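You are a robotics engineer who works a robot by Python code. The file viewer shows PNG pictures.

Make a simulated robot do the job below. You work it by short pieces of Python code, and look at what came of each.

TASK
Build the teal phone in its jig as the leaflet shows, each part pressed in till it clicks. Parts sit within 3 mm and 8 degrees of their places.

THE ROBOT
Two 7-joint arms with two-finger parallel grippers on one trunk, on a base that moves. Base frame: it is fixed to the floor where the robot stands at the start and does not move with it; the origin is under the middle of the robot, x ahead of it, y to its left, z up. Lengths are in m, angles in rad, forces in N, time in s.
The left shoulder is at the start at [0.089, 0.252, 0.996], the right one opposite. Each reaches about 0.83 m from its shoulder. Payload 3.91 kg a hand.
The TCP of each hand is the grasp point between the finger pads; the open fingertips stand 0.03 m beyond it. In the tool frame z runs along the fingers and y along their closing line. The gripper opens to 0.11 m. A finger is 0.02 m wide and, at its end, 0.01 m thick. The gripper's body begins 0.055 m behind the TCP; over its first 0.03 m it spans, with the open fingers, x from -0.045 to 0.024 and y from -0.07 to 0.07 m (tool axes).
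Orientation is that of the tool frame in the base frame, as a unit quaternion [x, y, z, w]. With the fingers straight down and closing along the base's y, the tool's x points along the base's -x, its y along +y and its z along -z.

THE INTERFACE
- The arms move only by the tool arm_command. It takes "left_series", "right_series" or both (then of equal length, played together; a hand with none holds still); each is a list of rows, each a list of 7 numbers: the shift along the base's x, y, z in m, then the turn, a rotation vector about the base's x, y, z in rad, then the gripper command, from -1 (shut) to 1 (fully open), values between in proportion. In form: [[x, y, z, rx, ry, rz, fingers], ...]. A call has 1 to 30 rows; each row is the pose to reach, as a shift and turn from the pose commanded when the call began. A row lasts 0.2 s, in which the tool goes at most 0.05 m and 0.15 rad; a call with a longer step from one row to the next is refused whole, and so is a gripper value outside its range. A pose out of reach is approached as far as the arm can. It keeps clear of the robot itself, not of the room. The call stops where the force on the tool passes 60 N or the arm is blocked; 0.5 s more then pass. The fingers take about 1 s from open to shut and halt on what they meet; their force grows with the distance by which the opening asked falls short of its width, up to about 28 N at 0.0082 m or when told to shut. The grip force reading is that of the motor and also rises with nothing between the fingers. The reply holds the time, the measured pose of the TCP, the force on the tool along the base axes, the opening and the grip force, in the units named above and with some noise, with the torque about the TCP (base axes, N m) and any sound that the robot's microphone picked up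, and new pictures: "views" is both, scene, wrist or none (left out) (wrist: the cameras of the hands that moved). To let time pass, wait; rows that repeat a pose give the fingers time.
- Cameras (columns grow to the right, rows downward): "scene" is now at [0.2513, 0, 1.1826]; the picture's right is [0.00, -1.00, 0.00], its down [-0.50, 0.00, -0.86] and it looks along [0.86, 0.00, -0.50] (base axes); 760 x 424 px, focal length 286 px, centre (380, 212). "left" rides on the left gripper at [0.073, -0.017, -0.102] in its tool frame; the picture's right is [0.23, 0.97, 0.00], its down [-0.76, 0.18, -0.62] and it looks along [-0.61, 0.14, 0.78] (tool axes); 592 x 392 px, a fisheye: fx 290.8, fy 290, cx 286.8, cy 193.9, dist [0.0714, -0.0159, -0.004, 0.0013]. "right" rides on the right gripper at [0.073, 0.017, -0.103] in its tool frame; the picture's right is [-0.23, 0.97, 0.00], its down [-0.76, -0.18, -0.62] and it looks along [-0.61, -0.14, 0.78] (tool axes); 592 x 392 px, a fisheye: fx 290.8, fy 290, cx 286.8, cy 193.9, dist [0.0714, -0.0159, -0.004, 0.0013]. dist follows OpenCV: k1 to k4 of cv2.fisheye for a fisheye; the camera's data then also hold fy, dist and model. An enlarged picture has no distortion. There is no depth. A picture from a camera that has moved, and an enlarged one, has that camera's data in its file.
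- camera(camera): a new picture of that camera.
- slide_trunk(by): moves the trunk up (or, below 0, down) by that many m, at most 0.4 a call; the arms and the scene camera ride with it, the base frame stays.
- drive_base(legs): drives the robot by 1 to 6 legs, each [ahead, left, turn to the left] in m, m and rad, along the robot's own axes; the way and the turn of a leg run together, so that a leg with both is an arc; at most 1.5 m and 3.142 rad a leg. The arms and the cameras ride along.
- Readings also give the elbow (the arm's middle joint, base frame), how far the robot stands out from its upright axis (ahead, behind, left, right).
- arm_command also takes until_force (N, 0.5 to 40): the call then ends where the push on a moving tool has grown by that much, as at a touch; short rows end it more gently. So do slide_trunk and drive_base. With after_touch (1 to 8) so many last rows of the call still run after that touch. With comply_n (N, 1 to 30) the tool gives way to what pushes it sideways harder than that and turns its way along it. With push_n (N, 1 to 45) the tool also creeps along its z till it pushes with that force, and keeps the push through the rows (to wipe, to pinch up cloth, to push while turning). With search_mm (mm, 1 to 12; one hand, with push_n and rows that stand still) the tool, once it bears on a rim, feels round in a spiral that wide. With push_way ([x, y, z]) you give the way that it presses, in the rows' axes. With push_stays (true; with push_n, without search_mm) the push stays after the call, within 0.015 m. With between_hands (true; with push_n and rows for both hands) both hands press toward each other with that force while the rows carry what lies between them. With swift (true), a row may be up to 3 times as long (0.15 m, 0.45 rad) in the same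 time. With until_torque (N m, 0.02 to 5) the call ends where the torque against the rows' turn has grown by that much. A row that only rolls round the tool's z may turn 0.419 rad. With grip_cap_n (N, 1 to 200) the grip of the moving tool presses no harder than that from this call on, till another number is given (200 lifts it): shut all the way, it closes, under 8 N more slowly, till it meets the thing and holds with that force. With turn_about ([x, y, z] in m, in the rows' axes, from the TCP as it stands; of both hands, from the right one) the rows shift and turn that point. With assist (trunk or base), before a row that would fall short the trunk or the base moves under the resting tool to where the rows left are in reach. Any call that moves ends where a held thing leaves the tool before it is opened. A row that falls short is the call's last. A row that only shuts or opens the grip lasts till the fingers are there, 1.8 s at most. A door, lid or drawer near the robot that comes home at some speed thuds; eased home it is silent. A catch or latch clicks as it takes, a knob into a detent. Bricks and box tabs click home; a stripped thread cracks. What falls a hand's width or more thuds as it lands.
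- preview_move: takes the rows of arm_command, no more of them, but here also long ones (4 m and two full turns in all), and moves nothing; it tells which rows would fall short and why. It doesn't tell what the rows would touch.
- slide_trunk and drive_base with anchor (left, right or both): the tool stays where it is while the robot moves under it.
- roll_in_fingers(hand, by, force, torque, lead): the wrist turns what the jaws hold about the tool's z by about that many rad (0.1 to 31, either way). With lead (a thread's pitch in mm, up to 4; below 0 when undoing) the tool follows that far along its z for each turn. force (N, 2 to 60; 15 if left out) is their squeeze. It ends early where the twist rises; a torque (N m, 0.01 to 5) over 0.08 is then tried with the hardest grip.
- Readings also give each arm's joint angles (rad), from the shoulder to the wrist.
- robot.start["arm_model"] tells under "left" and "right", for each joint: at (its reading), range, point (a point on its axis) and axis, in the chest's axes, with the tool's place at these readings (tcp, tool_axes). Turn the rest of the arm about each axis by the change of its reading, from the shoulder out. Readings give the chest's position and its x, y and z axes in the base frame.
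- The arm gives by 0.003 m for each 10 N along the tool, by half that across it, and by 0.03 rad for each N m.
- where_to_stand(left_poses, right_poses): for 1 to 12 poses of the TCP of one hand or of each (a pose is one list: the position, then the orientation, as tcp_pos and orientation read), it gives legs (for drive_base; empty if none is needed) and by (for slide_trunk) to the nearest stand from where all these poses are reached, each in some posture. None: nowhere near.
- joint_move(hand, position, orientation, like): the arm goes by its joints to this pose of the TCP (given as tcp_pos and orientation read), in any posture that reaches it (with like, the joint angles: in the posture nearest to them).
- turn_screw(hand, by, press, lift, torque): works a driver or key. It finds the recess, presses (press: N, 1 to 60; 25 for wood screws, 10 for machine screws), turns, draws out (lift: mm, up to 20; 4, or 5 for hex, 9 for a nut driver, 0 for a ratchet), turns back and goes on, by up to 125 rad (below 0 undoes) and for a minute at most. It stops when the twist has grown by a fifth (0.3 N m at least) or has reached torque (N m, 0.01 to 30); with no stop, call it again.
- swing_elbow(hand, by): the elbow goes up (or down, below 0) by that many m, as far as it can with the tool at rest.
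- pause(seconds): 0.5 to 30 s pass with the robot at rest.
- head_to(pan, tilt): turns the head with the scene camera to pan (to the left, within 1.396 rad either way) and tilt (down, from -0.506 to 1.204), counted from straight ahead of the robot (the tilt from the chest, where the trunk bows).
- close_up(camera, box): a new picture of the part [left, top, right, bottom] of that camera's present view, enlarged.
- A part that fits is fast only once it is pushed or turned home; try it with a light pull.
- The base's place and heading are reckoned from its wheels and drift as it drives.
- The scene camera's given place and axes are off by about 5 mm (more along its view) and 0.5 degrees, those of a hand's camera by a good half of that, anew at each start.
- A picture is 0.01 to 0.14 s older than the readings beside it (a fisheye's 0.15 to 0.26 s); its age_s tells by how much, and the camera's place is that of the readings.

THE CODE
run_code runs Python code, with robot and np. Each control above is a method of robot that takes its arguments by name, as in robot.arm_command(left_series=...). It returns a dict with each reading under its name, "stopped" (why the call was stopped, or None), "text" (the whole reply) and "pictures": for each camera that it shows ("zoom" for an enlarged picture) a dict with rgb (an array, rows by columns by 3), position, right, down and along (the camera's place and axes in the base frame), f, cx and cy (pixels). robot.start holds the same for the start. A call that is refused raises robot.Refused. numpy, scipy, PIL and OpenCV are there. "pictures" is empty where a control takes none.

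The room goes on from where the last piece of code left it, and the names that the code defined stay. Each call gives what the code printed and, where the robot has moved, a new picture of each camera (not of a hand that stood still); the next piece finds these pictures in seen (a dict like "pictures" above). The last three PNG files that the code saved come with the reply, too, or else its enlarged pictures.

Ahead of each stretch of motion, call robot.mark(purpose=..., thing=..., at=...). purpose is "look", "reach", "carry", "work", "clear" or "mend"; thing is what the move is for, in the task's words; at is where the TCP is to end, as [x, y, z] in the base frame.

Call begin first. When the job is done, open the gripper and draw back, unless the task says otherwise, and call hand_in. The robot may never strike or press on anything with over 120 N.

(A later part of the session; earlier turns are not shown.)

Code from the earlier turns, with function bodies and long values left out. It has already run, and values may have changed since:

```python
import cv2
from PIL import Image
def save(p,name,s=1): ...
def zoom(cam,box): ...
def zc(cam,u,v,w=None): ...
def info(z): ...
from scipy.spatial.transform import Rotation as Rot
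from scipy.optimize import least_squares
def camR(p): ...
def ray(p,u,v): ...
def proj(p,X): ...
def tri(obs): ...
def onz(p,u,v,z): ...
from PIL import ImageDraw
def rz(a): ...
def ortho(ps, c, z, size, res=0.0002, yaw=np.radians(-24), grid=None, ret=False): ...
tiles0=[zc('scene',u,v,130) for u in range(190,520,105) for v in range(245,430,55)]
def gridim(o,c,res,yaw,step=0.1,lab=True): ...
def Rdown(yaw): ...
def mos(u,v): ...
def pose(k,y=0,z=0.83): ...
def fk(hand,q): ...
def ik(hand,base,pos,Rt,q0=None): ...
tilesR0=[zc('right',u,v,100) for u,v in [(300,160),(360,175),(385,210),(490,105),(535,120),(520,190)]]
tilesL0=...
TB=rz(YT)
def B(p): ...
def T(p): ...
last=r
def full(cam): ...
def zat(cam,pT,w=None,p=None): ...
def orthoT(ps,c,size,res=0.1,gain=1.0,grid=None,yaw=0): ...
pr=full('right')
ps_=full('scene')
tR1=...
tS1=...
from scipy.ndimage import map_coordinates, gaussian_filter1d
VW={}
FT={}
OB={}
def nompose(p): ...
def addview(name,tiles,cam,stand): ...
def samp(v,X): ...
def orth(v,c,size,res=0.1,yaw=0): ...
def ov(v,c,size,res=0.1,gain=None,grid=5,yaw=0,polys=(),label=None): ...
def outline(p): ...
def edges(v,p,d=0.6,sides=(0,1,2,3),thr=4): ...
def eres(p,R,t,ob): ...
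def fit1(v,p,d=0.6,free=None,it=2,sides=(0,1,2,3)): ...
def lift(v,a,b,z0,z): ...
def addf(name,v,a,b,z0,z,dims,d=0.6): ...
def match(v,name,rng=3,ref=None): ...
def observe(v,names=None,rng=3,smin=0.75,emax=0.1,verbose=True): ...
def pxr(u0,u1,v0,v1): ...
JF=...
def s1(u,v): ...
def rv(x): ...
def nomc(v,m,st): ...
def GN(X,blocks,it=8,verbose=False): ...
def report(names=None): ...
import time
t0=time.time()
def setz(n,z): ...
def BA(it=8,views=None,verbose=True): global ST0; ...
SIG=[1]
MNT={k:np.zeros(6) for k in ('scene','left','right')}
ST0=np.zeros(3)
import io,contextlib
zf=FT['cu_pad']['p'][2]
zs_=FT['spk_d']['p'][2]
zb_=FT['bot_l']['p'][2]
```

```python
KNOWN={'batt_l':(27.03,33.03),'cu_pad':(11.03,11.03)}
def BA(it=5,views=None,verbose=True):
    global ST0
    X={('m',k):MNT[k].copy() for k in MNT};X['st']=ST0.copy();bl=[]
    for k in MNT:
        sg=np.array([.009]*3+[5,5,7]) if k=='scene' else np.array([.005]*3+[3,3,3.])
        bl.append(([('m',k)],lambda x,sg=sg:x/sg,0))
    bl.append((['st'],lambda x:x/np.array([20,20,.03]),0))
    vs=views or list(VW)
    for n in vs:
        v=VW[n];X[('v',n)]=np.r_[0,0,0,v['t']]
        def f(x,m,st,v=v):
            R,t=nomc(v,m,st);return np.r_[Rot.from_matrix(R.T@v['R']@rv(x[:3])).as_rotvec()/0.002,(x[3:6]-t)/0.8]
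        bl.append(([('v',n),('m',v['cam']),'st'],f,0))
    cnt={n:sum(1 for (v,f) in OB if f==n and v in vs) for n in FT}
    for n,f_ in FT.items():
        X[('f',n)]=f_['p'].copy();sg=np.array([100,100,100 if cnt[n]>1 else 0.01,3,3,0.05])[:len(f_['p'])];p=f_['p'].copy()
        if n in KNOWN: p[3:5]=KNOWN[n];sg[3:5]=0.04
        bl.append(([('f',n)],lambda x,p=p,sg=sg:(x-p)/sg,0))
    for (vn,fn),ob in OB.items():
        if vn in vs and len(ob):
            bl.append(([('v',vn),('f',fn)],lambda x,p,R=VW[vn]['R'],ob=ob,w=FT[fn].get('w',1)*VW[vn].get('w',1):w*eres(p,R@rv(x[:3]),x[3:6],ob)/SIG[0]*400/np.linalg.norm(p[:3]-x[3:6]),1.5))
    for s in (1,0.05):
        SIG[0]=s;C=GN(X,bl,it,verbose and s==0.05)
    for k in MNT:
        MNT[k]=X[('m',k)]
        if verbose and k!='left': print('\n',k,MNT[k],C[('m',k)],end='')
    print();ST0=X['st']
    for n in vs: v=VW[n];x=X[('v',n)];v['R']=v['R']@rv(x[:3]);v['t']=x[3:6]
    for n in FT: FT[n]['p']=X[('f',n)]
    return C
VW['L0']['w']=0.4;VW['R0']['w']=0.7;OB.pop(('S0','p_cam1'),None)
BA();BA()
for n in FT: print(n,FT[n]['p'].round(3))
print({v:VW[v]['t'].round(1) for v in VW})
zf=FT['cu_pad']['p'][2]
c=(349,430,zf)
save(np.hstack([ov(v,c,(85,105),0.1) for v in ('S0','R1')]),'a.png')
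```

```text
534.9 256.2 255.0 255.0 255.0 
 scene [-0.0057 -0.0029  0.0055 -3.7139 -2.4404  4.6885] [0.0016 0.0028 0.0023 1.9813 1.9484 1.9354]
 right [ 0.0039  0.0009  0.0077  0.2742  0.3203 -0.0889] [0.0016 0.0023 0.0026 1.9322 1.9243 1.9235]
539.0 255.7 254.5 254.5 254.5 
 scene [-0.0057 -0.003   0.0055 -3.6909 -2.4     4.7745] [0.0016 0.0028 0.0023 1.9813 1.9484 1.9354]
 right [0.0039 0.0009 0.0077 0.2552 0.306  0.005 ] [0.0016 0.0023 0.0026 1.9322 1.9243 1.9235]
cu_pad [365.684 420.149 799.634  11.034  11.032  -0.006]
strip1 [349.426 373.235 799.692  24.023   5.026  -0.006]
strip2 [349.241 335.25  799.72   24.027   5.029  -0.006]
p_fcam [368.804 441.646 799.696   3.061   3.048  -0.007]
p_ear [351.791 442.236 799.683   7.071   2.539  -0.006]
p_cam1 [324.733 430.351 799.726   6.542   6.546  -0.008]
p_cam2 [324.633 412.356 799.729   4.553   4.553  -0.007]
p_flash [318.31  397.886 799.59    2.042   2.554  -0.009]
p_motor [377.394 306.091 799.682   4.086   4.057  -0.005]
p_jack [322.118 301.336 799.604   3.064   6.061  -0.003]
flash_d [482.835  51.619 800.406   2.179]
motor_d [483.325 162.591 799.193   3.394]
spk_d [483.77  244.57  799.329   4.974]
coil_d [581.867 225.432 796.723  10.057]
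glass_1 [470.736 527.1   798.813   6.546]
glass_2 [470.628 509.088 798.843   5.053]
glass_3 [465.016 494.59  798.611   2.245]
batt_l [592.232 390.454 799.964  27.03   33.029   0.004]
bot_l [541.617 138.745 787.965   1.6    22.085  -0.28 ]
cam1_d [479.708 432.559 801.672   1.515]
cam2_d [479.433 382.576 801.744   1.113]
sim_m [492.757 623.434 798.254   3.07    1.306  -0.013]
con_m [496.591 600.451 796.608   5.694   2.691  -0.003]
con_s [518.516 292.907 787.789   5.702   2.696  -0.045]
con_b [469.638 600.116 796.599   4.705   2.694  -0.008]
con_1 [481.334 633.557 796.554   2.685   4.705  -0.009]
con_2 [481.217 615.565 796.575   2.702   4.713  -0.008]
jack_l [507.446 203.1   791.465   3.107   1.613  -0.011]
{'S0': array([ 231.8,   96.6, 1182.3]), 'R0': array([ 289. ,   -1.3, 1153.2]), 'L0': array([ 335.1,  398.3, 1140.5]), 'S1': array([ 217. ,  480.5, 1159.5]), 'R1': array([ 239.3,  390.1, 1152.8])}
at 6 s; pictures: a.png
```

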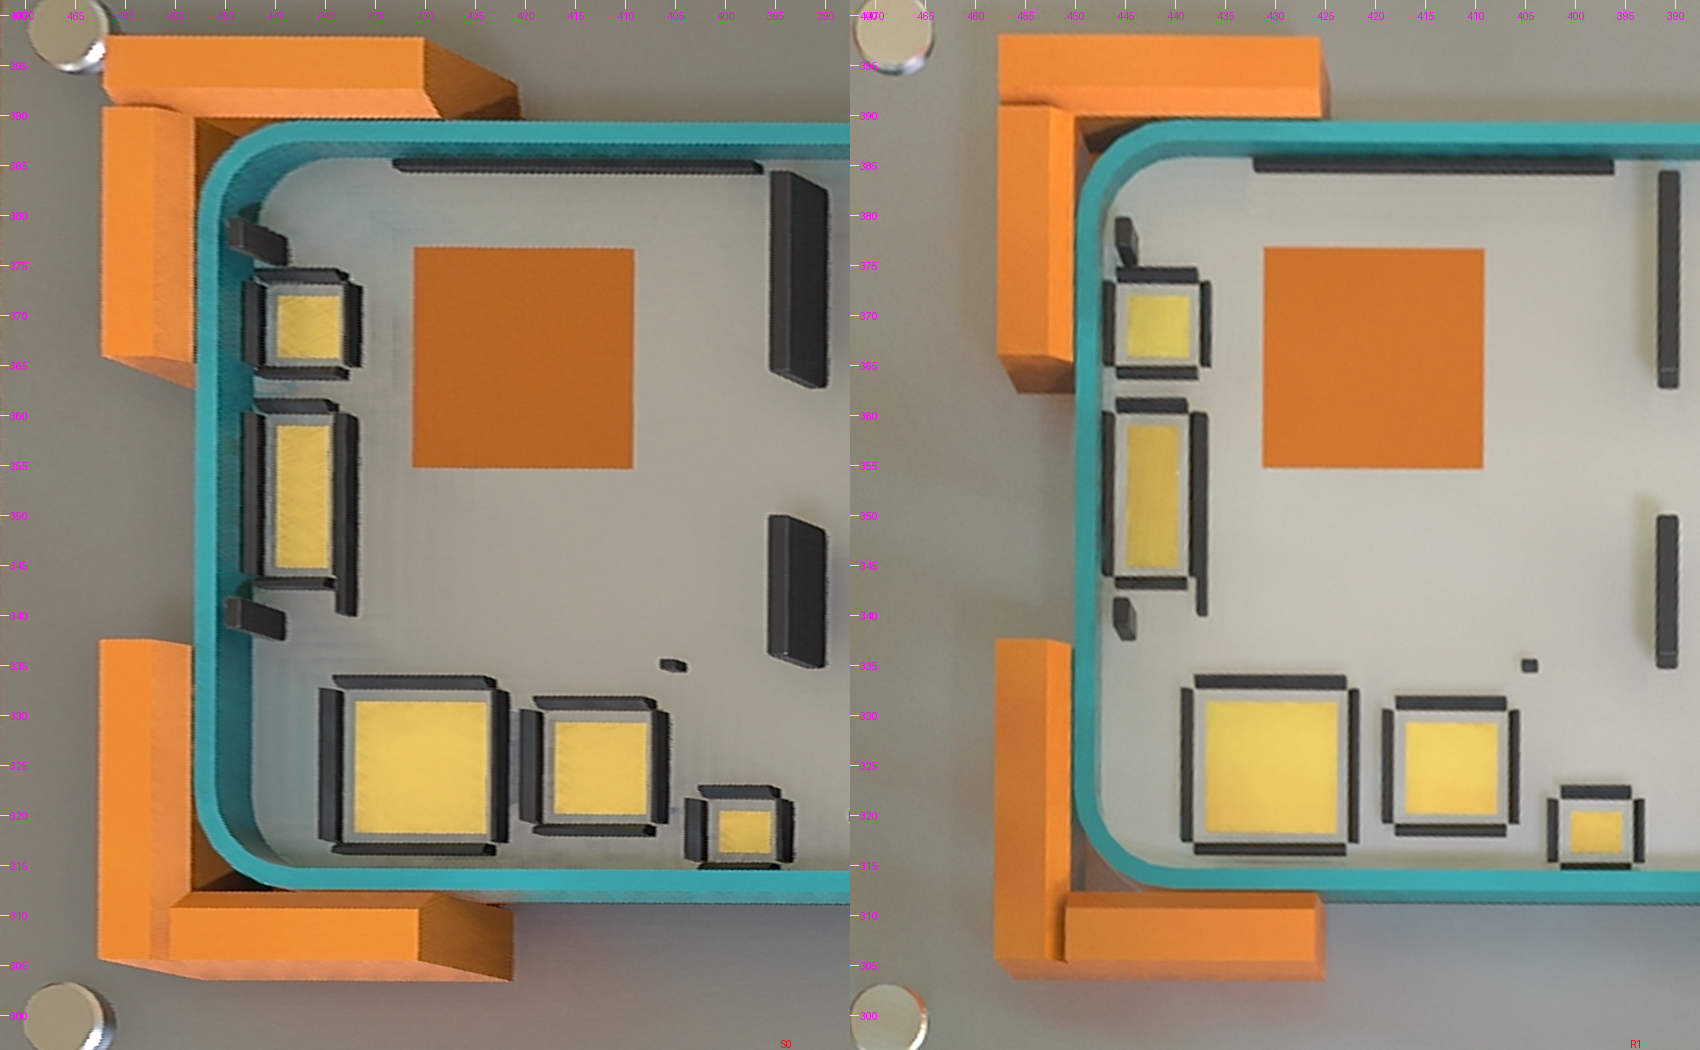

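```python
rows=[]
for v in ('S0','S1'):
    rows.append(np.hstack([ov(v,c,(22,30),0.06) for c in [(479,53,800.4),(479,90,799.3),(479,127,799.3),(479,164,799.2),(504,209,791.4)]]))
save(np.vstack(rows),'a.png')
rows=[]
for v in ('S0','S1'):
    rows.append(np.hstack([ov(v,c,s,0.1) for c,s in [((535,145,787.9),(80,50)),((535,72,789),(65,50)),((500,290,787.5),(40,50))]]))
save(np.vstack(rows),'b.png')
```

```text
at 6 s; pictures: a.png, b.png
```

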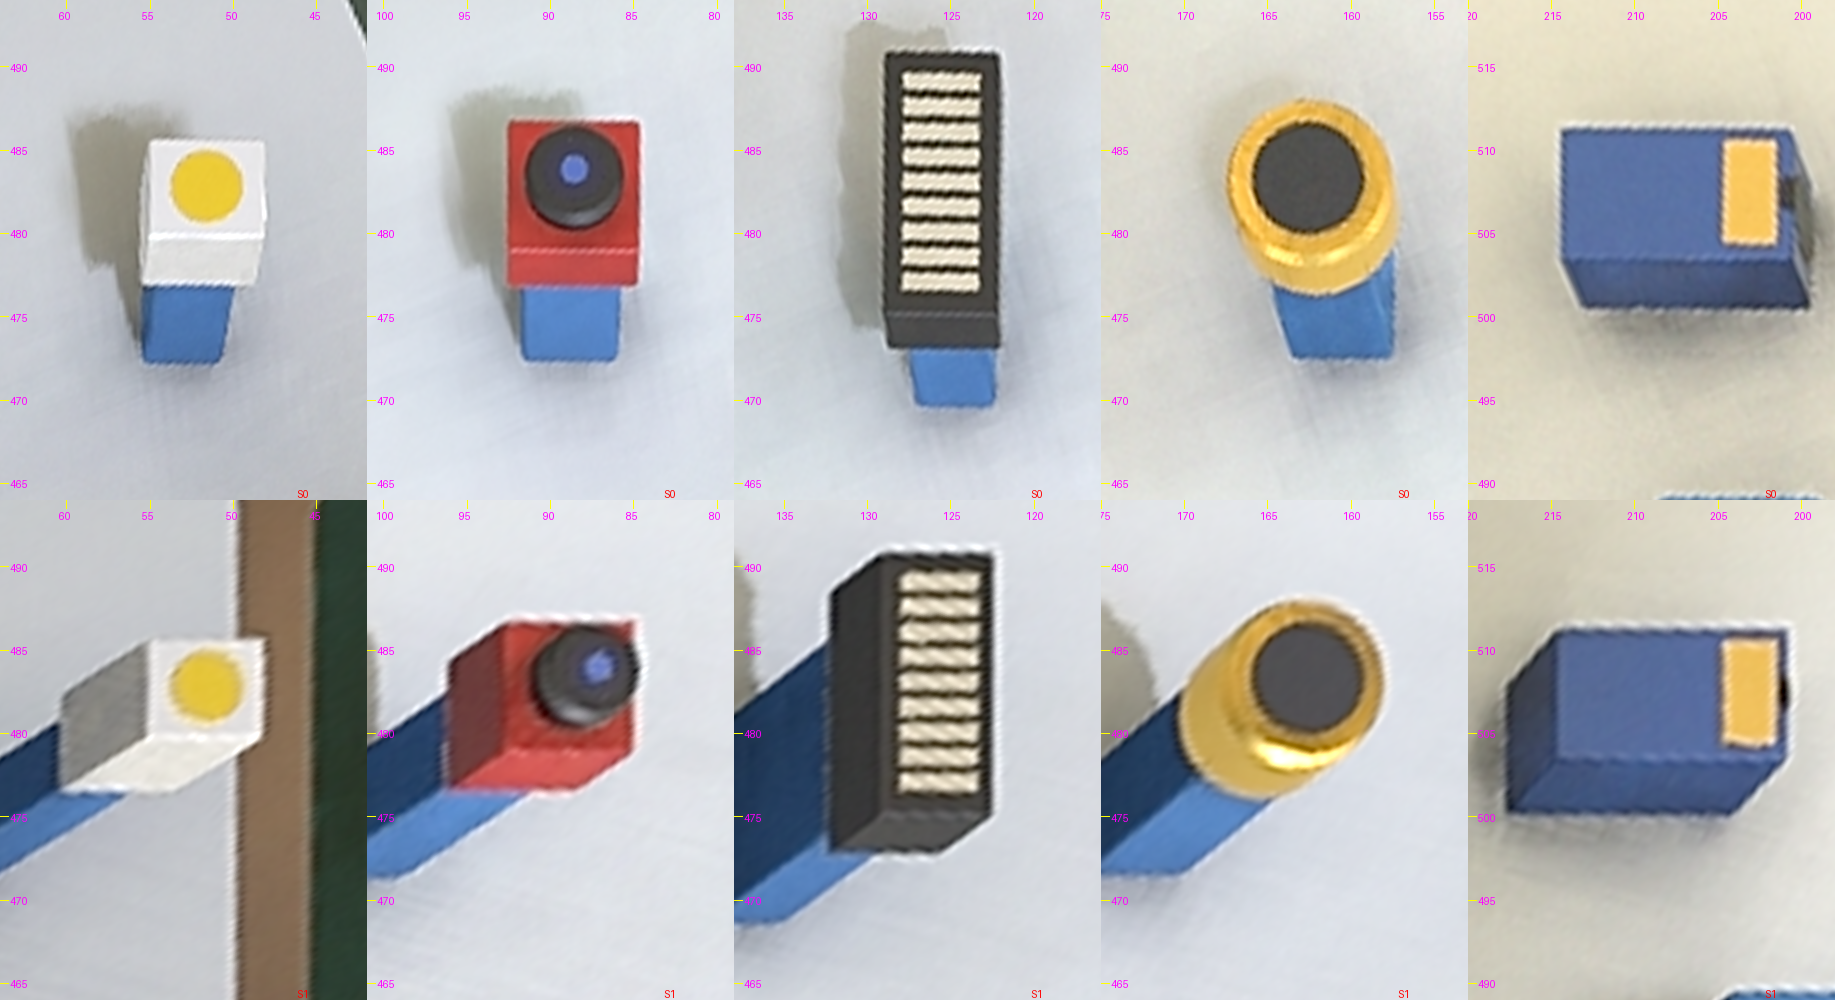

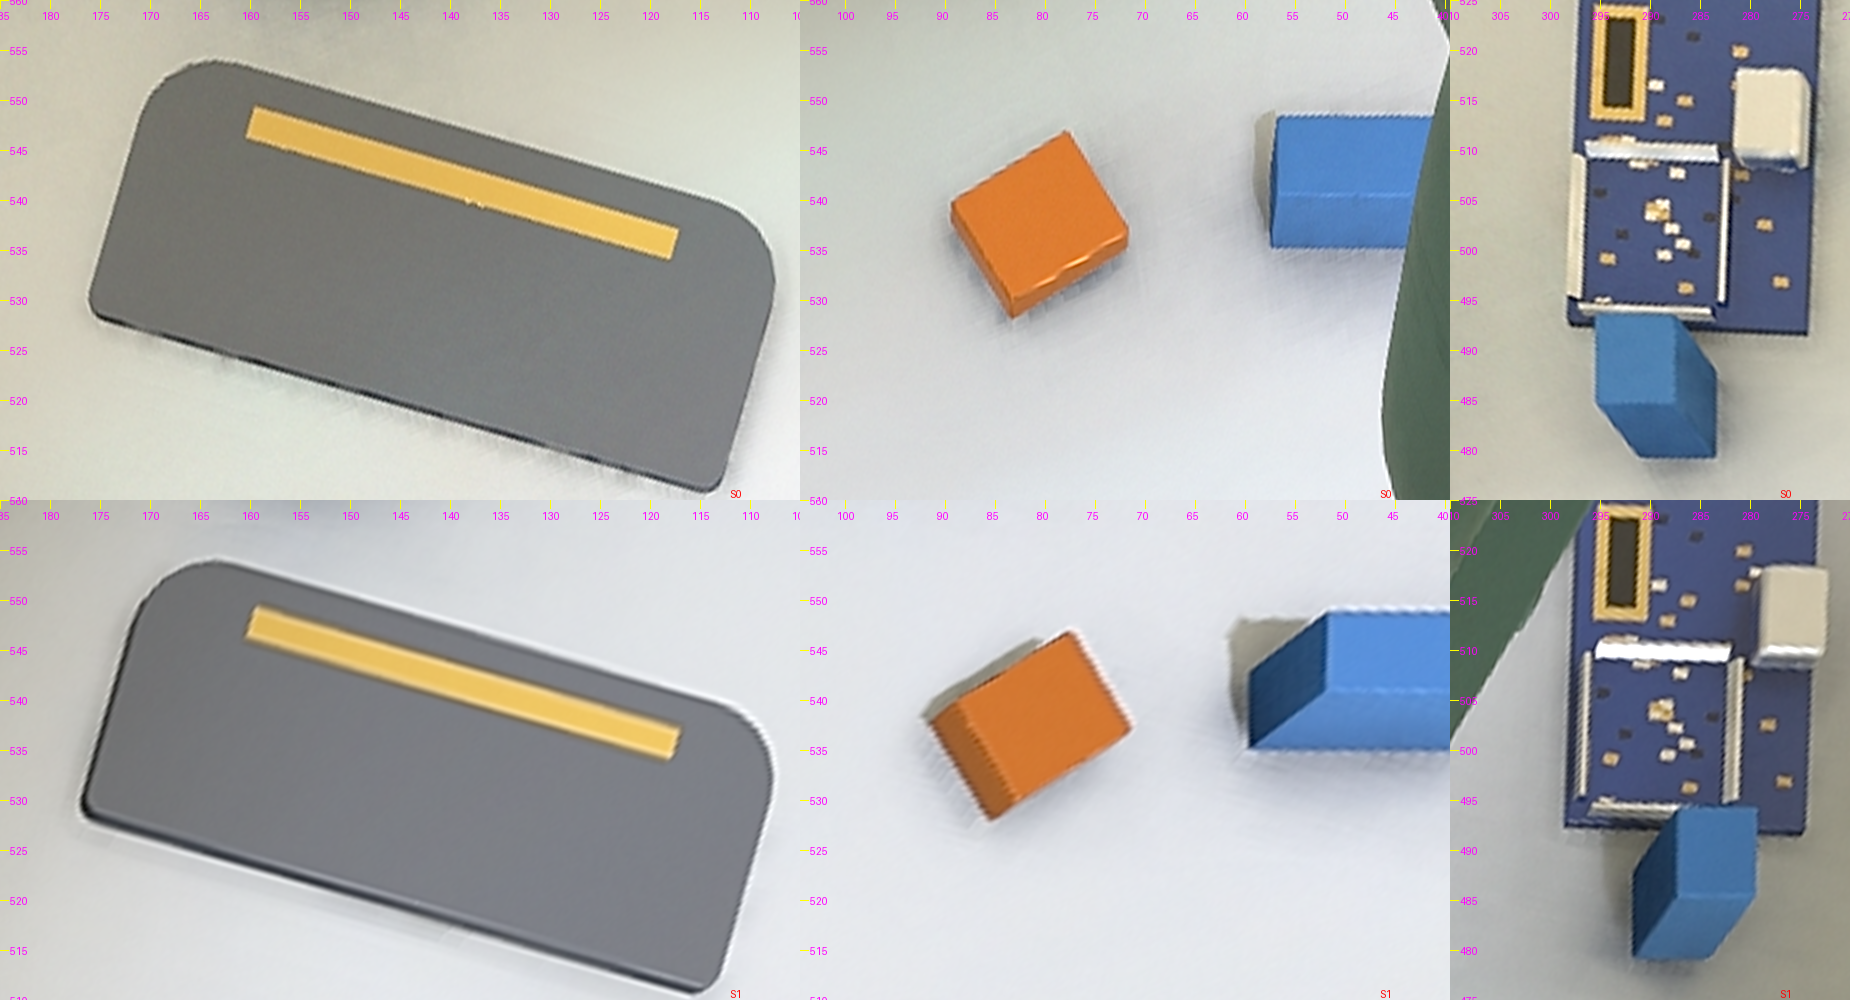

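```python
def toolpose(r,h='right'): return TB.T@Rot.from_quat(r[h+'_orientation']).as_matrix(),T(r[h+'_tcp_pos'])
Rt,tt=toolpose(last);print(Rt,tt,last['text'])
v=VW['R1'];print('cam in tool',Rt.T@(v['tn']-tt),Rt.T@v['Rn'])
fz={}
for s in (-1,1):
    q=tt+Rt@np.array([0,55*s,30]);fz['r',s]=zat('right',q,60,pr);fz['s',s]=zat('scene',q,80,ps_)
def br(p,g=None):
    o=p['rgb'].astype(float) if isinstance(p,dict) else p.astype(float)
    g=g or 240/np.percentile(o,99);return (255*np.clip(o*g/255,0,1)**0.7).astype('uint8')
save(np.hstack([br(fz['r',-1]),br(fz['r',1])]),'a.png',1.5)
save(np.hstack([br(fz['s',-1]),br(fz['s',1])]),'b.png',1.2)
```

```text
[[-0.9999  0.0104  0.0024]
 [ 0.0104  0.9999 -0.0016]
 [-0.0024 -0.0015 -1.    ]] [ 311.5589  372.4198 1051.6   ] clock: 6.3
left_tcp_pos: [0.78, 0.4748, 1.0373]
left_orientation: [0.212, 0.977, -0.001, 0.0]
left_contact_force: [0.1, 0.3, -0.4]
left_torque: [-0.01, -0.01, 0.01]
left_grip_width: 0.1099
left_grasp_force: 0.1
left_joint angles: [2.527, 0.698, -1.356, 1.48, 1.805, -2.011, 0.862]
left_elbow: [0.6744, 0.7279, 1.0884]
right_tcp_pos: [0.4361, 0.2135, 1.0516]
right_orientation: [0.213, 0.977, -0.001, 0.001]
right_contact_force: [-0.1, -0.1, 0.1]
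right_torque: [-0.01, -0.01, 0.01]
right_grip_width: 0.1101
right_grasp_force: 0.1
right_joint angles: [2.485, 0.525, -1.016, 2.084, -0.96, 2.011, -1.37]
right_elbow: [0.3525, -0.0445, 1.0944]
trunk travel left (down, up): [-0.254, 0.26]
robot x, y, heading: [0.178, 0.4673, -0.434]
stands out: [0.6, 0.321, 0.518, 0.471]
chest position: [0.2436, 0.4405, 1.0062]
chest axes: [[0.7358, -0.3369, -0.5875], [0.4163, 0.9092, 0.0], [0.5341, -0.2446, 0.8092]]
head pan, tilt: [-0.253, 0.764]
cut short: leg 1
cam in tool [  71.6335   16.5449 -100.6962] [[-0.2264 -0.7626 -0.606 ]
 [ 0.974  -0.1777 -0.1404]
 [-0.0006 -0.622   0.783 ]]
at 6 s; pictures: a.png, b.png
```

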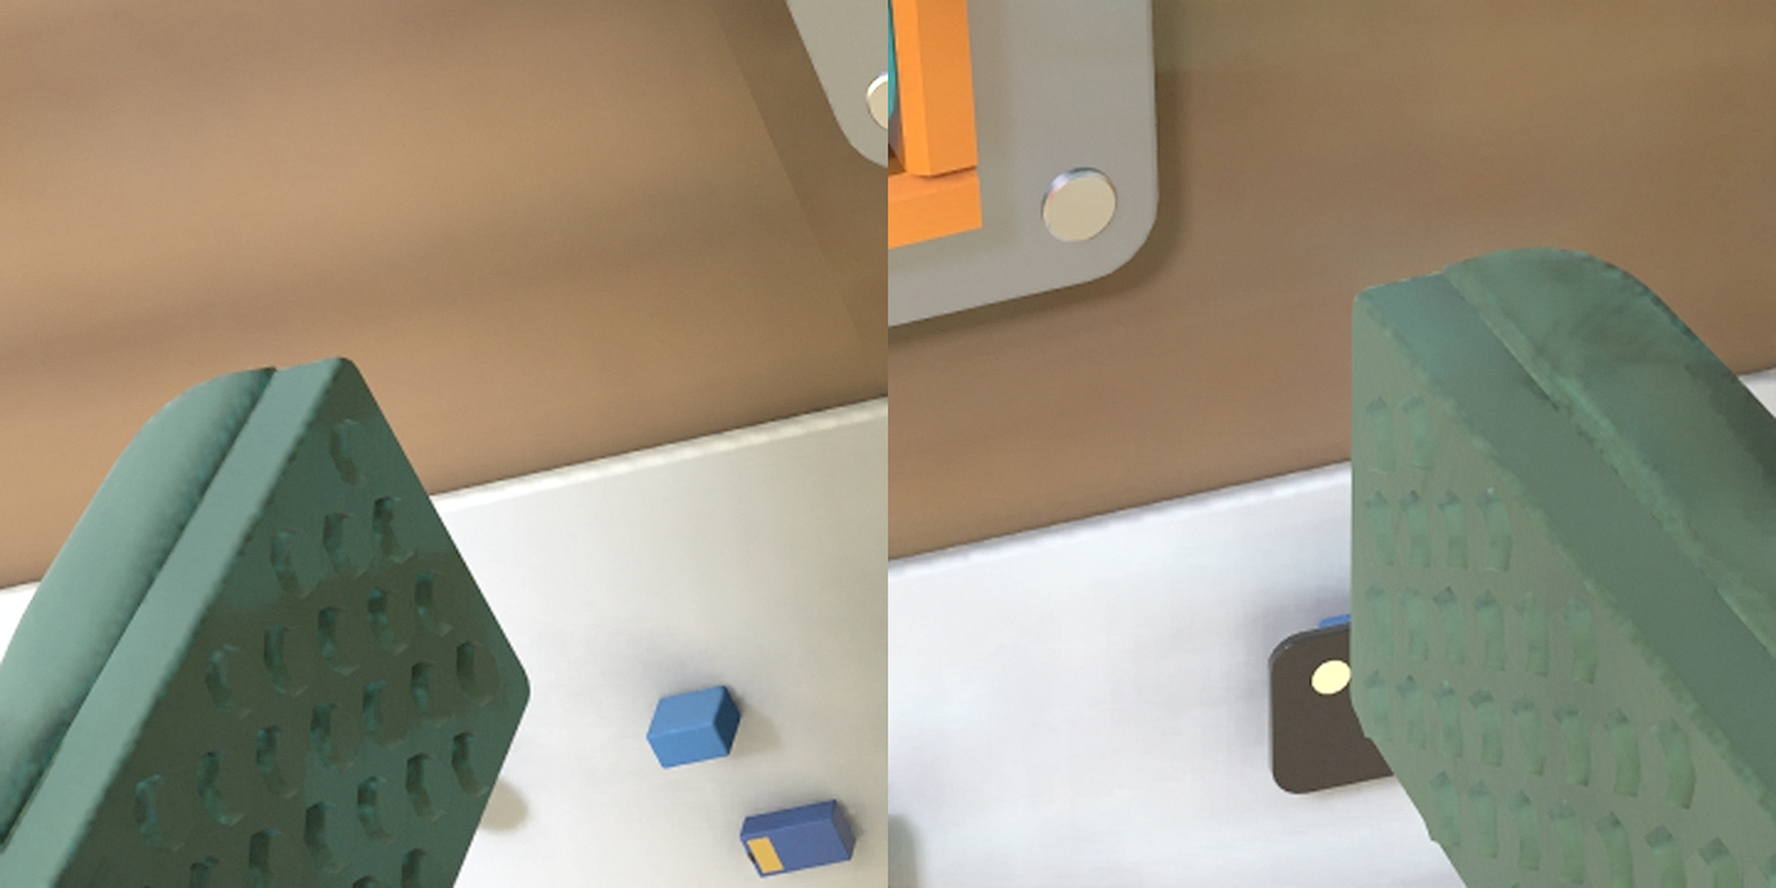

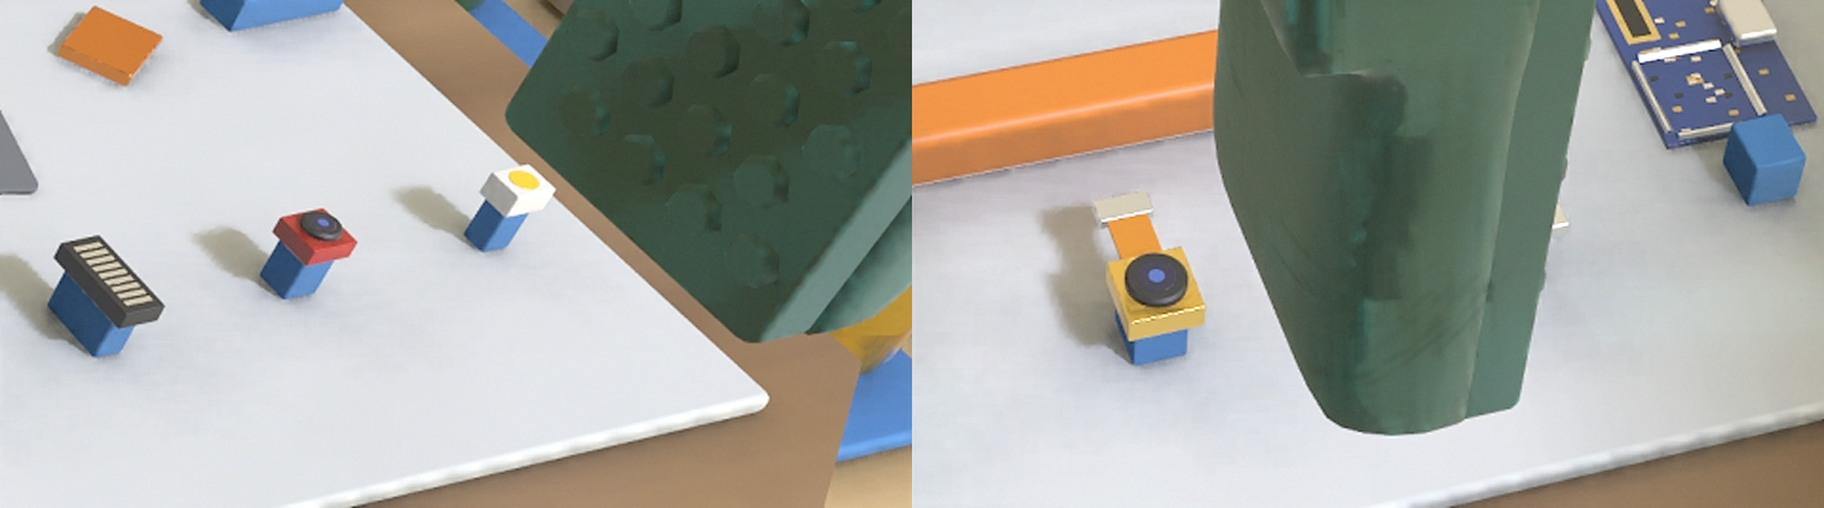

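```python
def vray(v,p,u,w):
    v=VW[v];d=v['R']@np.array([(u-p['cx'])/p['f'],(w-p['cy'])/p['f'],1]);return v['t'],d/np.linalg.norm(d)
def tri2(rs):
    A=np.zeros((3,3));b=np.zeros(3)
    for o,d in rs: M=np.eye(3)-np.outer(d,d);A+=M;b+=M@o
    X=np.linalg.solve(A,b);return X,np.array([np.linalg.norm(np.cross(X-o,d)) for o,d in rs])
Q=[]
for s,w,sc in [(-1,(347,355),(749,346)),(-1,(533,691),(503,120)),(1,(465,292),(607,407))]:
    X,e=tri2([vray('R1',fz['r',s],w[0]/1.5,w[1]/1.5),vray('S1',fz['s',s],sc[0]/1.2,sc[1]/1.2)]);Q.append(X)
    print(X,e,'tool',Rt.T@(X-tt),'from cam',Rt.T@(X-VW['R1']['t']))
o,d=vray('R1',fz['r',1],463/1.5,712/1.5);X=o+d*(Q[2][2]-o[2])/d[2];print(Rt.T@(X-tt),Rt.T@(X-VW['R1']['t']))
print(Rt.T@VW['R1']['R'])
```

```text
[ 302.1892  317.1574 1024.7551] [0.0151 0.0151] tool [  8.8567 -55.316   26.9085] from cam [-63.3821 -72.0468 128.3147]
[ 321.511   317.0718 1024.8828] [0.1717 0.1717] tool [-10.4652 -55.2003  26.8266] from cam [-82.7039 -71.931  128.2327]
[ 303.0009  428.7526 1025.0357] [0.0207 0.0207] tool [ 9.2083 56.2809 26.4565] from cam [-63.0305  39.5502 127.8626]
[-10.4379  56.3212  26.5032] [-82.6767  39.5905 127.9093]
[[-0.2318 -0.7634 -0.6029]
 [ 0.9727 -0.1857 -0.1389]
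 [-0.006  -0.6187  0.7856]]
at 6 s; pictures: none, as the robot has not moved
```

```python
RCT=Rt.T@VW['R1']['R']          # camera axes in tool frame
TIPC=RCT.T@np.array([-72.9,-16.2,128.1])   # fingertip centre in camera frame
ZT=27.0
def Rtool(yaw=0,tilt=0): return rz(yaw)@np.diag([-1.,1,-1])@rv(np.array([0,tilt,0.]))
class St: pass
st=St();st.R=Rt.copy();st.tip=VW['R1']['t']+VW['R1']['R']@TIPC;st.g=110.;st.n=1;LOG=[]
def gcmd(w): return float(np.clip(w/55-1,-1,1))
def brief(r):
    F=np.array(r['right_contact_force'])@TB
    ex={k:v for k,v in r.items() if not k.startswith('left') and k not in ('text','pictures','clock','right_tcp_pos','right_orientation','right_contact_force','right_torque','right_grip_width','right_grasp_force','right_joint angles','right_elbow','trunk travel left (down, up)','robot x, y, heading','stands out','chest position','chest axes','head pan, tilt') and v is not None}
    print('t',r['clock'],'tcp',T(r['right_tcp_pos']).round(1),'F',F.round(1),'Tq',(np.array(r['right_torque'])@TB).round(2),'w',round(r['right_grip_width']*1000,1),'gf',r['right_grasp_force'],'trunk',r['trunk travel left (down, up)'][0],ex)
def rowsfor(tips,Rs,gs):
    tcp0=st.tip-ZT*st.R[:,2];rows=[]
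    for p,R,g in zip(tips,Rs,gs):
        rows.append([float(x) for x in np.r_[B(p-ZT*R[:,2]-tcp0),TB@Rot.from_matrix(R@st.R.T).as_rotvec(),gcmd(g)]])
    return rows
def run(tips,Rs=None,gs=None,preview=False,**kw):
    global last
    tips=[np.array(p,float) for p in tips];Rs=Rs if Rs is not None else [st.R]*len(tips);gs=gs if gs is not None else [st.g]*len(tips)
    rows=rowsfor(tips,Rs,gs)
    if preview:
        tx=robot.preview_move(right_series=rows)['text']
        if tx!='every row is in reach': raise Exception(tx)
    p0=T(last['right_tcp_pos']);r=robot.arm_command(right_series=rows,**kw);last=r;brief(r)
    if r['stopped']: st.tip=st.tip+T(r['right_tcp_pos'])-p0
    else: st.tip=tips[-1]
    st.R=Rs[-1];st.g=gs[-1];LOG.append((st.tip.copy(),T(r['right_tcp_pos'])));return r
def curve(P,rad=25):
    P=[np.array(p,float) for p in P];out=[P[0]]
    for i in range(1,len(P)-1):
        a,b,c=P[i-1],P[i],P[i+1];la,lc=np.linalg.norm(a-b),np.linalg.norm(c-b)
        if la<1e-6 or lc<1e-6: continue
        s=b+(a-b)/la*min(rad*2,la*.5);e=b+(c-b)/lc*min(rad*2,lc*.5)
        out+=[(1-u)**2*s+2*u*(1-u)*b+u*u*e for u in np.linspace(0,1,15)]
    return np.array(out+[P[-1]])
def go(P,R=None,g=None,vmax=42,nmin=2,gfrom=0.0,gto=0.8,rfrom=0.0,hold=0,preview=True,**kw):
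    C=curve([st.tip]+list(P));s=np.r_[0,np.cumsum(np.linalg.norm(np.diff(C,axis=0),axis=1))]
    R=st.R if R is None else R;g=st.g if g is None else g;w=Rot.from_matrix(R@st.R.T).as_rotvec()
    n=int(max(nmin,np.ceil(s[-1]*1.5/vmax),np.ceil(np.linalg.norm(w)*1.5/0.145/(1-rfrom)),np.ceil(np.sqrt(s[-1]/1.7))))
    u=np.arange(1,n+1)/n;sm=lambda x:3*np.clip(x,0,1)**2-2*np.clip(x,0,1)**3
    tips=[np.array([np.interp(x*s[-1],s,C[:,k]) for k in range(3)]) for x in sm(u)]
    Rs=[rv(w*x)@st.R for x in sm((u-rfrom)/(1-rfrom))];gs=[st.g+(g-st.g)*x for x in np.clip((u-gfrom)/(gto-gfrom),0,1)]
    return run(tips+tips[-1:]*hold,Rs+Rs[-1:]*hold,gs+gs[-1:]*hold,preview=preview and s[-1]>40,**kw)
def loc(name,prior=(0.003,1.5)):
    v=VW[name];obs=[(f,ob) for (vn,f),ob in OB.items() if vn==name];R0=v['R'];t0=v['t'].copy()
    def f(x,sg):
        return np.concatenate([FT[n].get('w',1)*eres(FT[n]['p'],R0@rv(x[:3]),t0+x[3:],ob)/sg for n,ob in obs]+[x[:3]/prior[0],x[3:]/prior[1]])
    x=least_squares(f,np.zeros(6),args=(0.1,),x_scale=[.001]*3+[1]*3).x
    s=least_squares(f,x,args=(0.05,),loss='soft_l1',x_scale=[.001]*3+[1]*3);x=s.x
    v['R']=R0@rv(x[:3]);v['t']=t0+x[3:]
    return {n:round(float(np.sqrt(np.mean(eres(FT[n]['p'],v['R'],v['t'],ob)**2))),2) for n,ob in obs}
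def snap(cam,pts,w=None):
    p=full(cam);tiles=[];H,W=p['rgb'].shape[:2]
    for q in pts:
        u,v=proj(p,B(q[:3]))[0]
        if not(4<u<W-4 and 4<v<H-4): continue
        r_=max(q[3:5]) if len(q)>3 else 8
        box=np.array(q[:3])+(min(r_,14)+3)*np.array([[1,1,0],[1,-1,0],[-1,1,0],[-1,-1,0]]);ok=False
        for z in tiles:
            uv=proj(z,B(box));h,w_=z['rgb'].shape[:2]
            if (uv>2).all() and (uv[:,0]<w_-2).all() and (uv[:,1]<h-2).all(): ok=True
        if not ok: tiles.append(zc(cam,u,v,w))
    st.n+=1;name=cam[0].upper()+str(st.n);addview(name,tiles,cam,1);VW[name]['full']=p;return name
def look(cam='right',extra=(),maxd=260,w=None,rng=3,names=None,upd=True,skip=(),verbose=True):
    names=names or [n for n in FT if not FT[n].get('gone') and n not in skip and (cam!='right' or np.linalg.norm(FT[n]['p'][:2]-st.tip[:2])<maxd)]
    name=snap(cam,list(extra)+[FT[n]['p'] for n in names],w or (130 if cam=='right' else None))
    observe(name,names,rng=rng,smin=0.8,emax=0.07,verbose=False);e=loc(name)
    for k in [k for k in OB if k[0]==name]: del OB[k]
    observe(name,names,rng=0.6,smin=0.75,emax=0.07,verbose=False);e=loc(name)
    bad=[n for n in e if e[n]>0.2]
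    if bad and len(e)-len(bad)>=3:
        print('dropped',{n:e[n] for n in bad})
        for n in bad: del OB[(name,n)]
        e=loc(name)
    v=VW[name]
    if verbose: print(name,e if verbose==2 or len(e)<4 else (len(e),'feats, worst',max(e.values())))
    if cam=='right':
        tip=v['t']+v['R']@TIPC;R=v['R']@RCT.T;v['tip']=tip;v['Rt']=R
        print('  tip',tip.round(2),'minus expected',(tip-st.tip).round(2),'rot err',Rot.from_matrix(R@st.R.T).as_rotvec().round(4),'minus reading',(tip-T(last['right_tcp_pos'])).round(2))
        if upd: st.tip=tip;st.R=R
    return name
def mark(purpose,thing,tip): robot.mark(purpose=purpose,thing=thing,at=[float(x) for x in B(np.array(tip,float)+[0,0,ZT])])
addf('flash_t','S0',482.8,51.6,800.3,800.3,[2.95,3.45,0],0.3);FLASH=FT.pop('flash_t')['p'];OB.pop(('S0','flash_t'))
addf('fcam_d','S0',483.9,88.5,799.3,800.4,[0.8],0.35)
addf('ear_g','S0',483.1,125.7,799.3,799.1,[6.55,2.35,0],0.3)
for v in ('S1','R0'): observe(v,['fcam_d','ear_g'],rng=1.5)
BA(verbose=False);print(FT['fcam_d'],FT['ear_g'])
g0=np.array([482.8+5.6,51.6,800.3-2.0])
mark('reach','flash',g0)
go([g0+[-10,15,90],g0+[0,0,22]],R=Rtool(FLASH[5]),g=20,hold=1)
vr=look(extra=[(483,51.6,800)],verbose=2)
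```

```text
flash_t [482.67  51.54 800.3    2.95   3.44  -0.01] 12 0.027
fcam_d [483.13  88.59 800.4    0.81] 12 0.018
ear_g [483.22 125.6  799.1    6.5    2.28  -0.01] 12 0.008
S1 [('fcam_d', [-0.0, -0.3], 0.93, 0.047), ('ear_g', [0.01, -0.12], 0.9, 0.014)]
R0 [('fcam_d', [-0.02, 0.08], 0.98, 0.01), ('ear_g', [-0.02, 0.03], 0.94, 0.012)]

{'p': array([482.9322,  88.6278, 800.6412,   0.7994]), 'ref': 'S0'} {'p': array([483.1298, 125.6269, 799.184 ,   6.495 ,   2.2977,  -0.0075]), 'ref': 'S0'}
t 9.9 tcp [489.3  49.3 846.5] F [-0.2  0.2 -0.8] Tq [-0.01 -0.03 -0.01] w 19.8 gf 0.1 trunk -0.254 {"right joints allow a turn about the tool's z of": [5.585, -0.175]}
R2 {'flash_d': 0.03, 'spk_d': 0.02, 'bot_l': 0.04, 'con_s': 0.02, 'fcam_d': 0.02, 'ear_g': 0.03}
  tip [489.64  51.65 821.43] minus expected [1.24 0.05 1.13] rot err [0.0014 0.0024 0.0039] minus reading [  0.37   2.39 -25.07]
at 10 s; pictures: scene, right, 111_zoom.png, 112_zoom.png, 113_zoom.png
```

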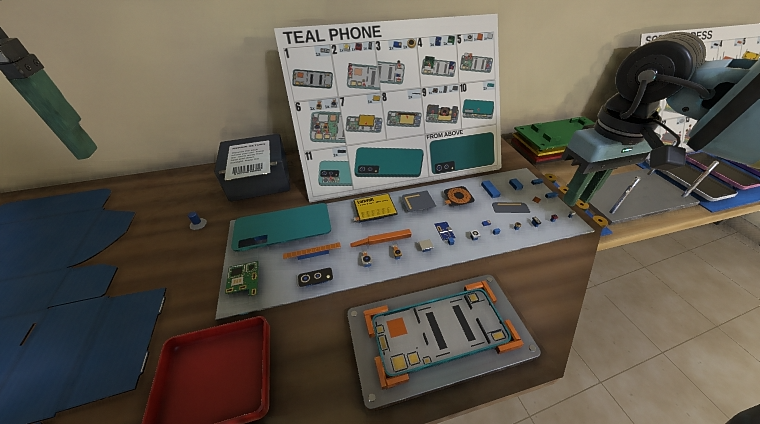

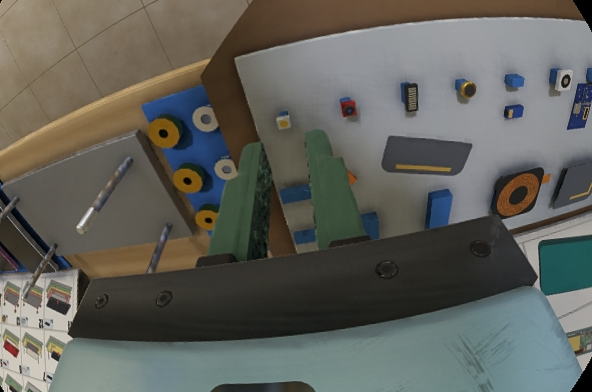

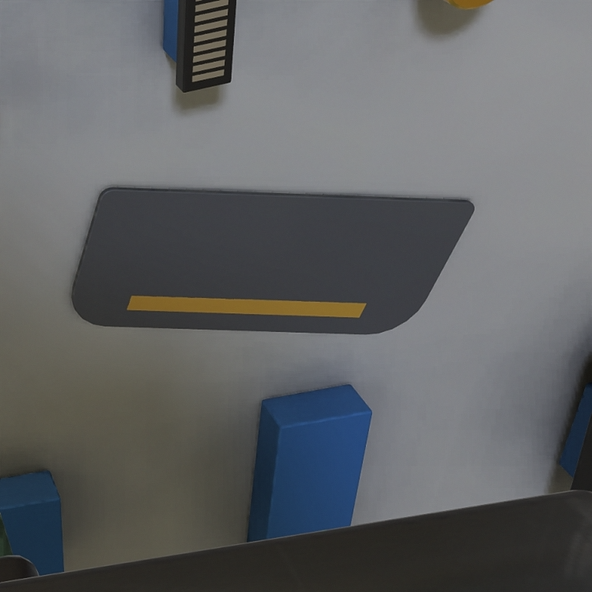

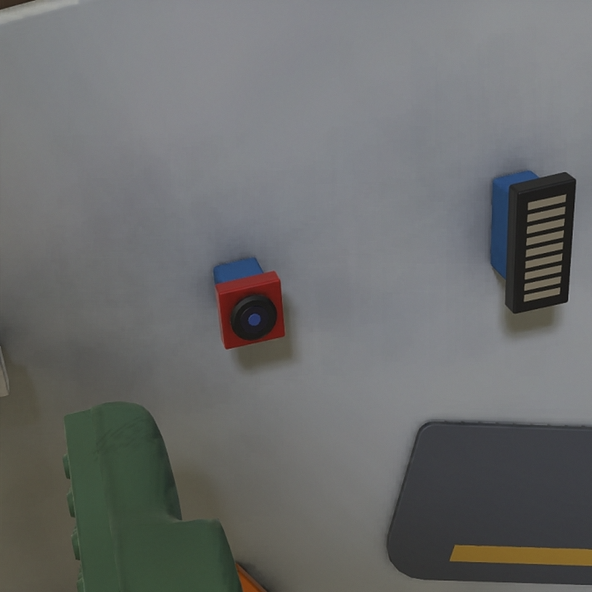

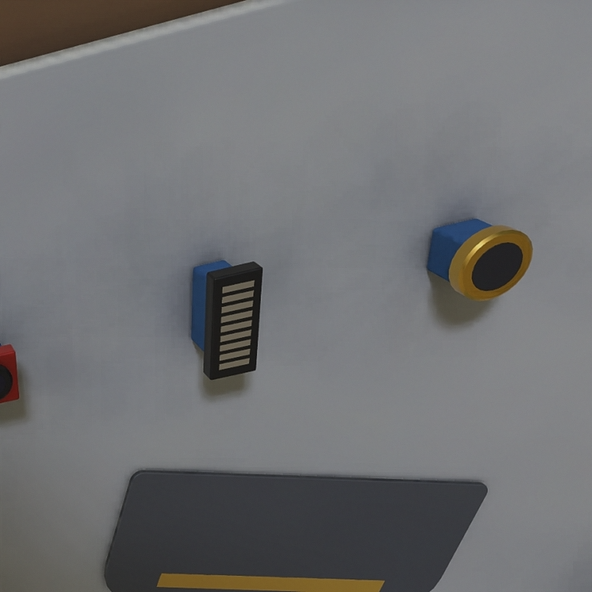

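```python
vs=look('scene',extra=[tuple(st.tip),(590,305,797),(483,335,798),(590,520,799),(590,600,799),(520,510,798),(580,150,796),(580,70,796),(505,620,797)],verbose=2)
def fingers(tip=None,R=None,w=None,t=6.0):
    tip=st.tip if tip is None else tip;R=st.R if R is None else R;w=(last['right_grip_width']*1000 if w is None else w)/2+0.7
    return [tip+np.array([[9.7,s*w,0],[-9.7,s*w,0],[-9.7,s*(w+t),0],[9.7,s*(w+t),0]])@R.T for s in (-1,1)]
VW[vr]['tiles'].append(zat('right',st.tip,100))
A=np.hstack([ov(v,st.tip,(50,36),0.06,polys=fingers()) for v in (vr,vs)])
Bm=ov(vs,(540,170,795.8),(300,150),0.18,grid=10)
def vst(L):
    W=max(x.shape[1] for x in L);return np.vstack([np.pad(x,((0,0),(0,W-x.shape[1]),(0,0))) for x in L])
def hst(L):
    H=max(x.shape[0] for x in L);return np.hstack([np.pad(x,((0,H-x.shape[0]),(0,0),(0,0))) for x in L])
save(vst([A,Bm]),'a.png')
```

```text
S3 {'cu_pad': 0.01, 'strip1': 0.02, 'strip2': 0.01, 'p_fcam': 0.05, 'p_ear': 0.02, 'p_cam1': 0.03, 'p_cam2': 0.02, 'p_flash': 0.04, 'p_motor': 0.05, 'p_jack': 0.03, 'flash_d': 0.11, 'motor_d': 0.02, 'spk_d': 0.03, 'glass_1': 0.01, 'glass_2': 0.02, 'glass_3': 0.03, 'batt_l': 0.03, 'bot_l': 0.05, 'cam1_d': 0.02, 'cam2_d': 0.04, 'sim_m': 0.02, 'con_m': 0.04, 'con_s': 0.04, 'con_b': 0.02, 'con_1': 0.03, 'con_2': 0.03, 'jack_l': 0.04, 'fcam_d': 0.08, 'ear_g': 0.04}
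at 10 s; pictures: a.png
```

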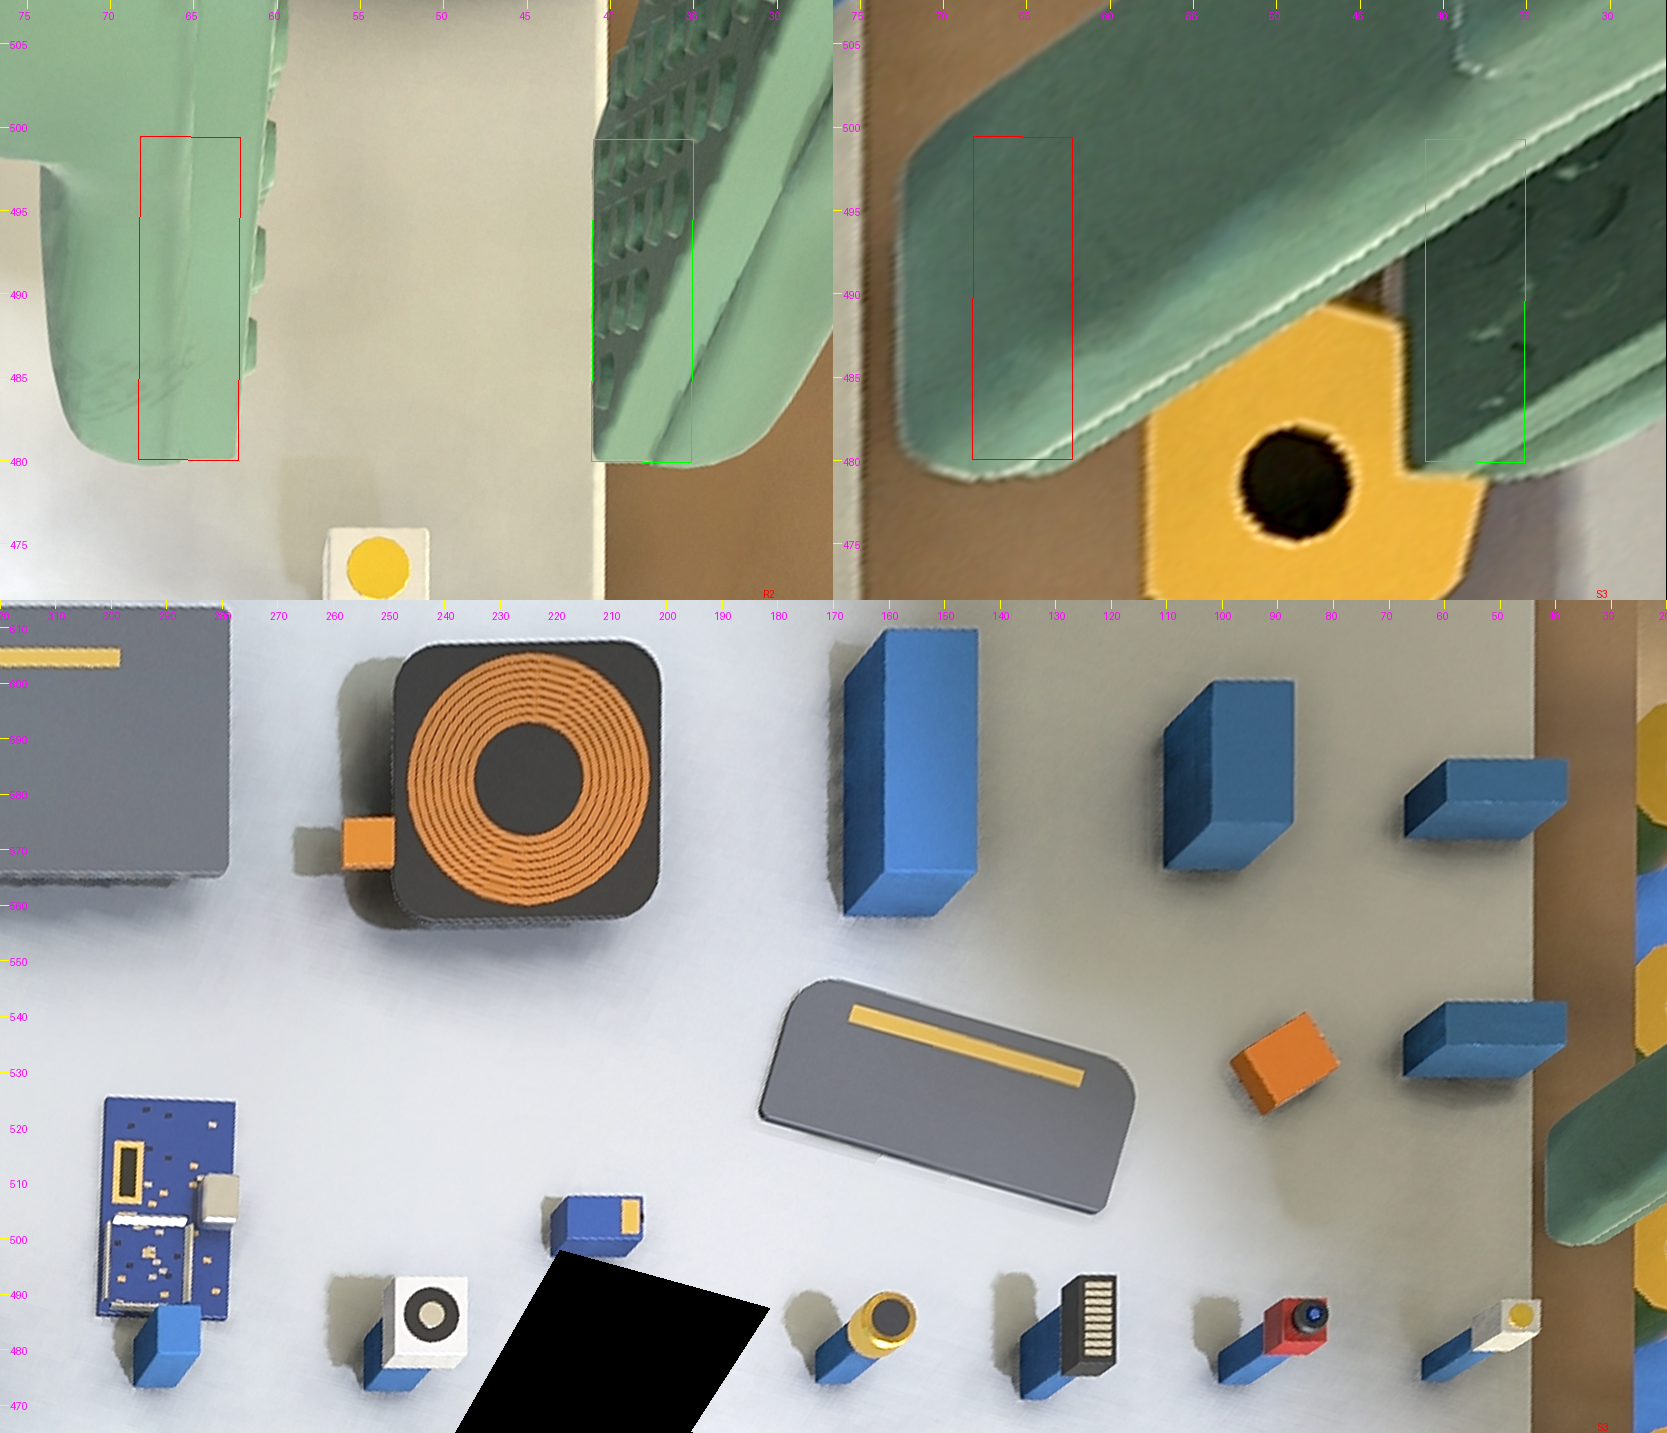

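```python
print([p['age_s'] for p in VW[vr]['tiles']],[T(p['position']).round(1) for p in VW[vr]['tiles']])
vr2=look(extra=[tuple(st.tip)],verbose=2)
print([p['age_s'] for p in VW[vr2]['tiles']],[T(p['position']).round(1) for p in VW[vr2]['tiles']])
A=np.hstack([ov(v,st.tip,(50,36),0.08,polys=fingers()) for v in (vr2,vs)]);save(A,'a.png')
```

```text
[0.201, 0.201, 0.201, 0.201, 0.201, 0.201, 0.201, 0.201] [array([417.2,  66.3, 948.3]), array([417.2,  66.3, 948.3]), array([417.2,  66.3, 948.3]), array([417.2,  66.3, 948.3]), array([417.2,  66.3, 948.3]), array([417.2,  66.3, 948.3]), array([417.2,  66.3, 948.3]), array([417.2,  66.3, 948.3])]
R4 {'flash_d': 0.03, 'spk_d': 0.02, 'bot_l': 0.04, 'con_s': 0.02, 'fcam_d': 0.02, 'ear_g': 0.03}
  tip [489.63  51.65 821.42] minus expected [-0.    0.01 -0.02] rot err [ 0.     -0.0001 -0.    ] minus reading [  0.37   2.39 -25.08]
[0.201, 0.201, 0.201, 0.201, 0.201, 0.201, 0.201] [array([417.2,  66.3, 948.3]), array([417.2,  66.3, 948.3]), array([417.2,  66.3, 948.3]), array([417.2,  66.3, 948.3]), array([417.2,  66.3, 948.3]), array([417.2,  66.3, 948.3]), array([417.2,  66.3, 948.3])]
at 10 s; pictures: a.png
```

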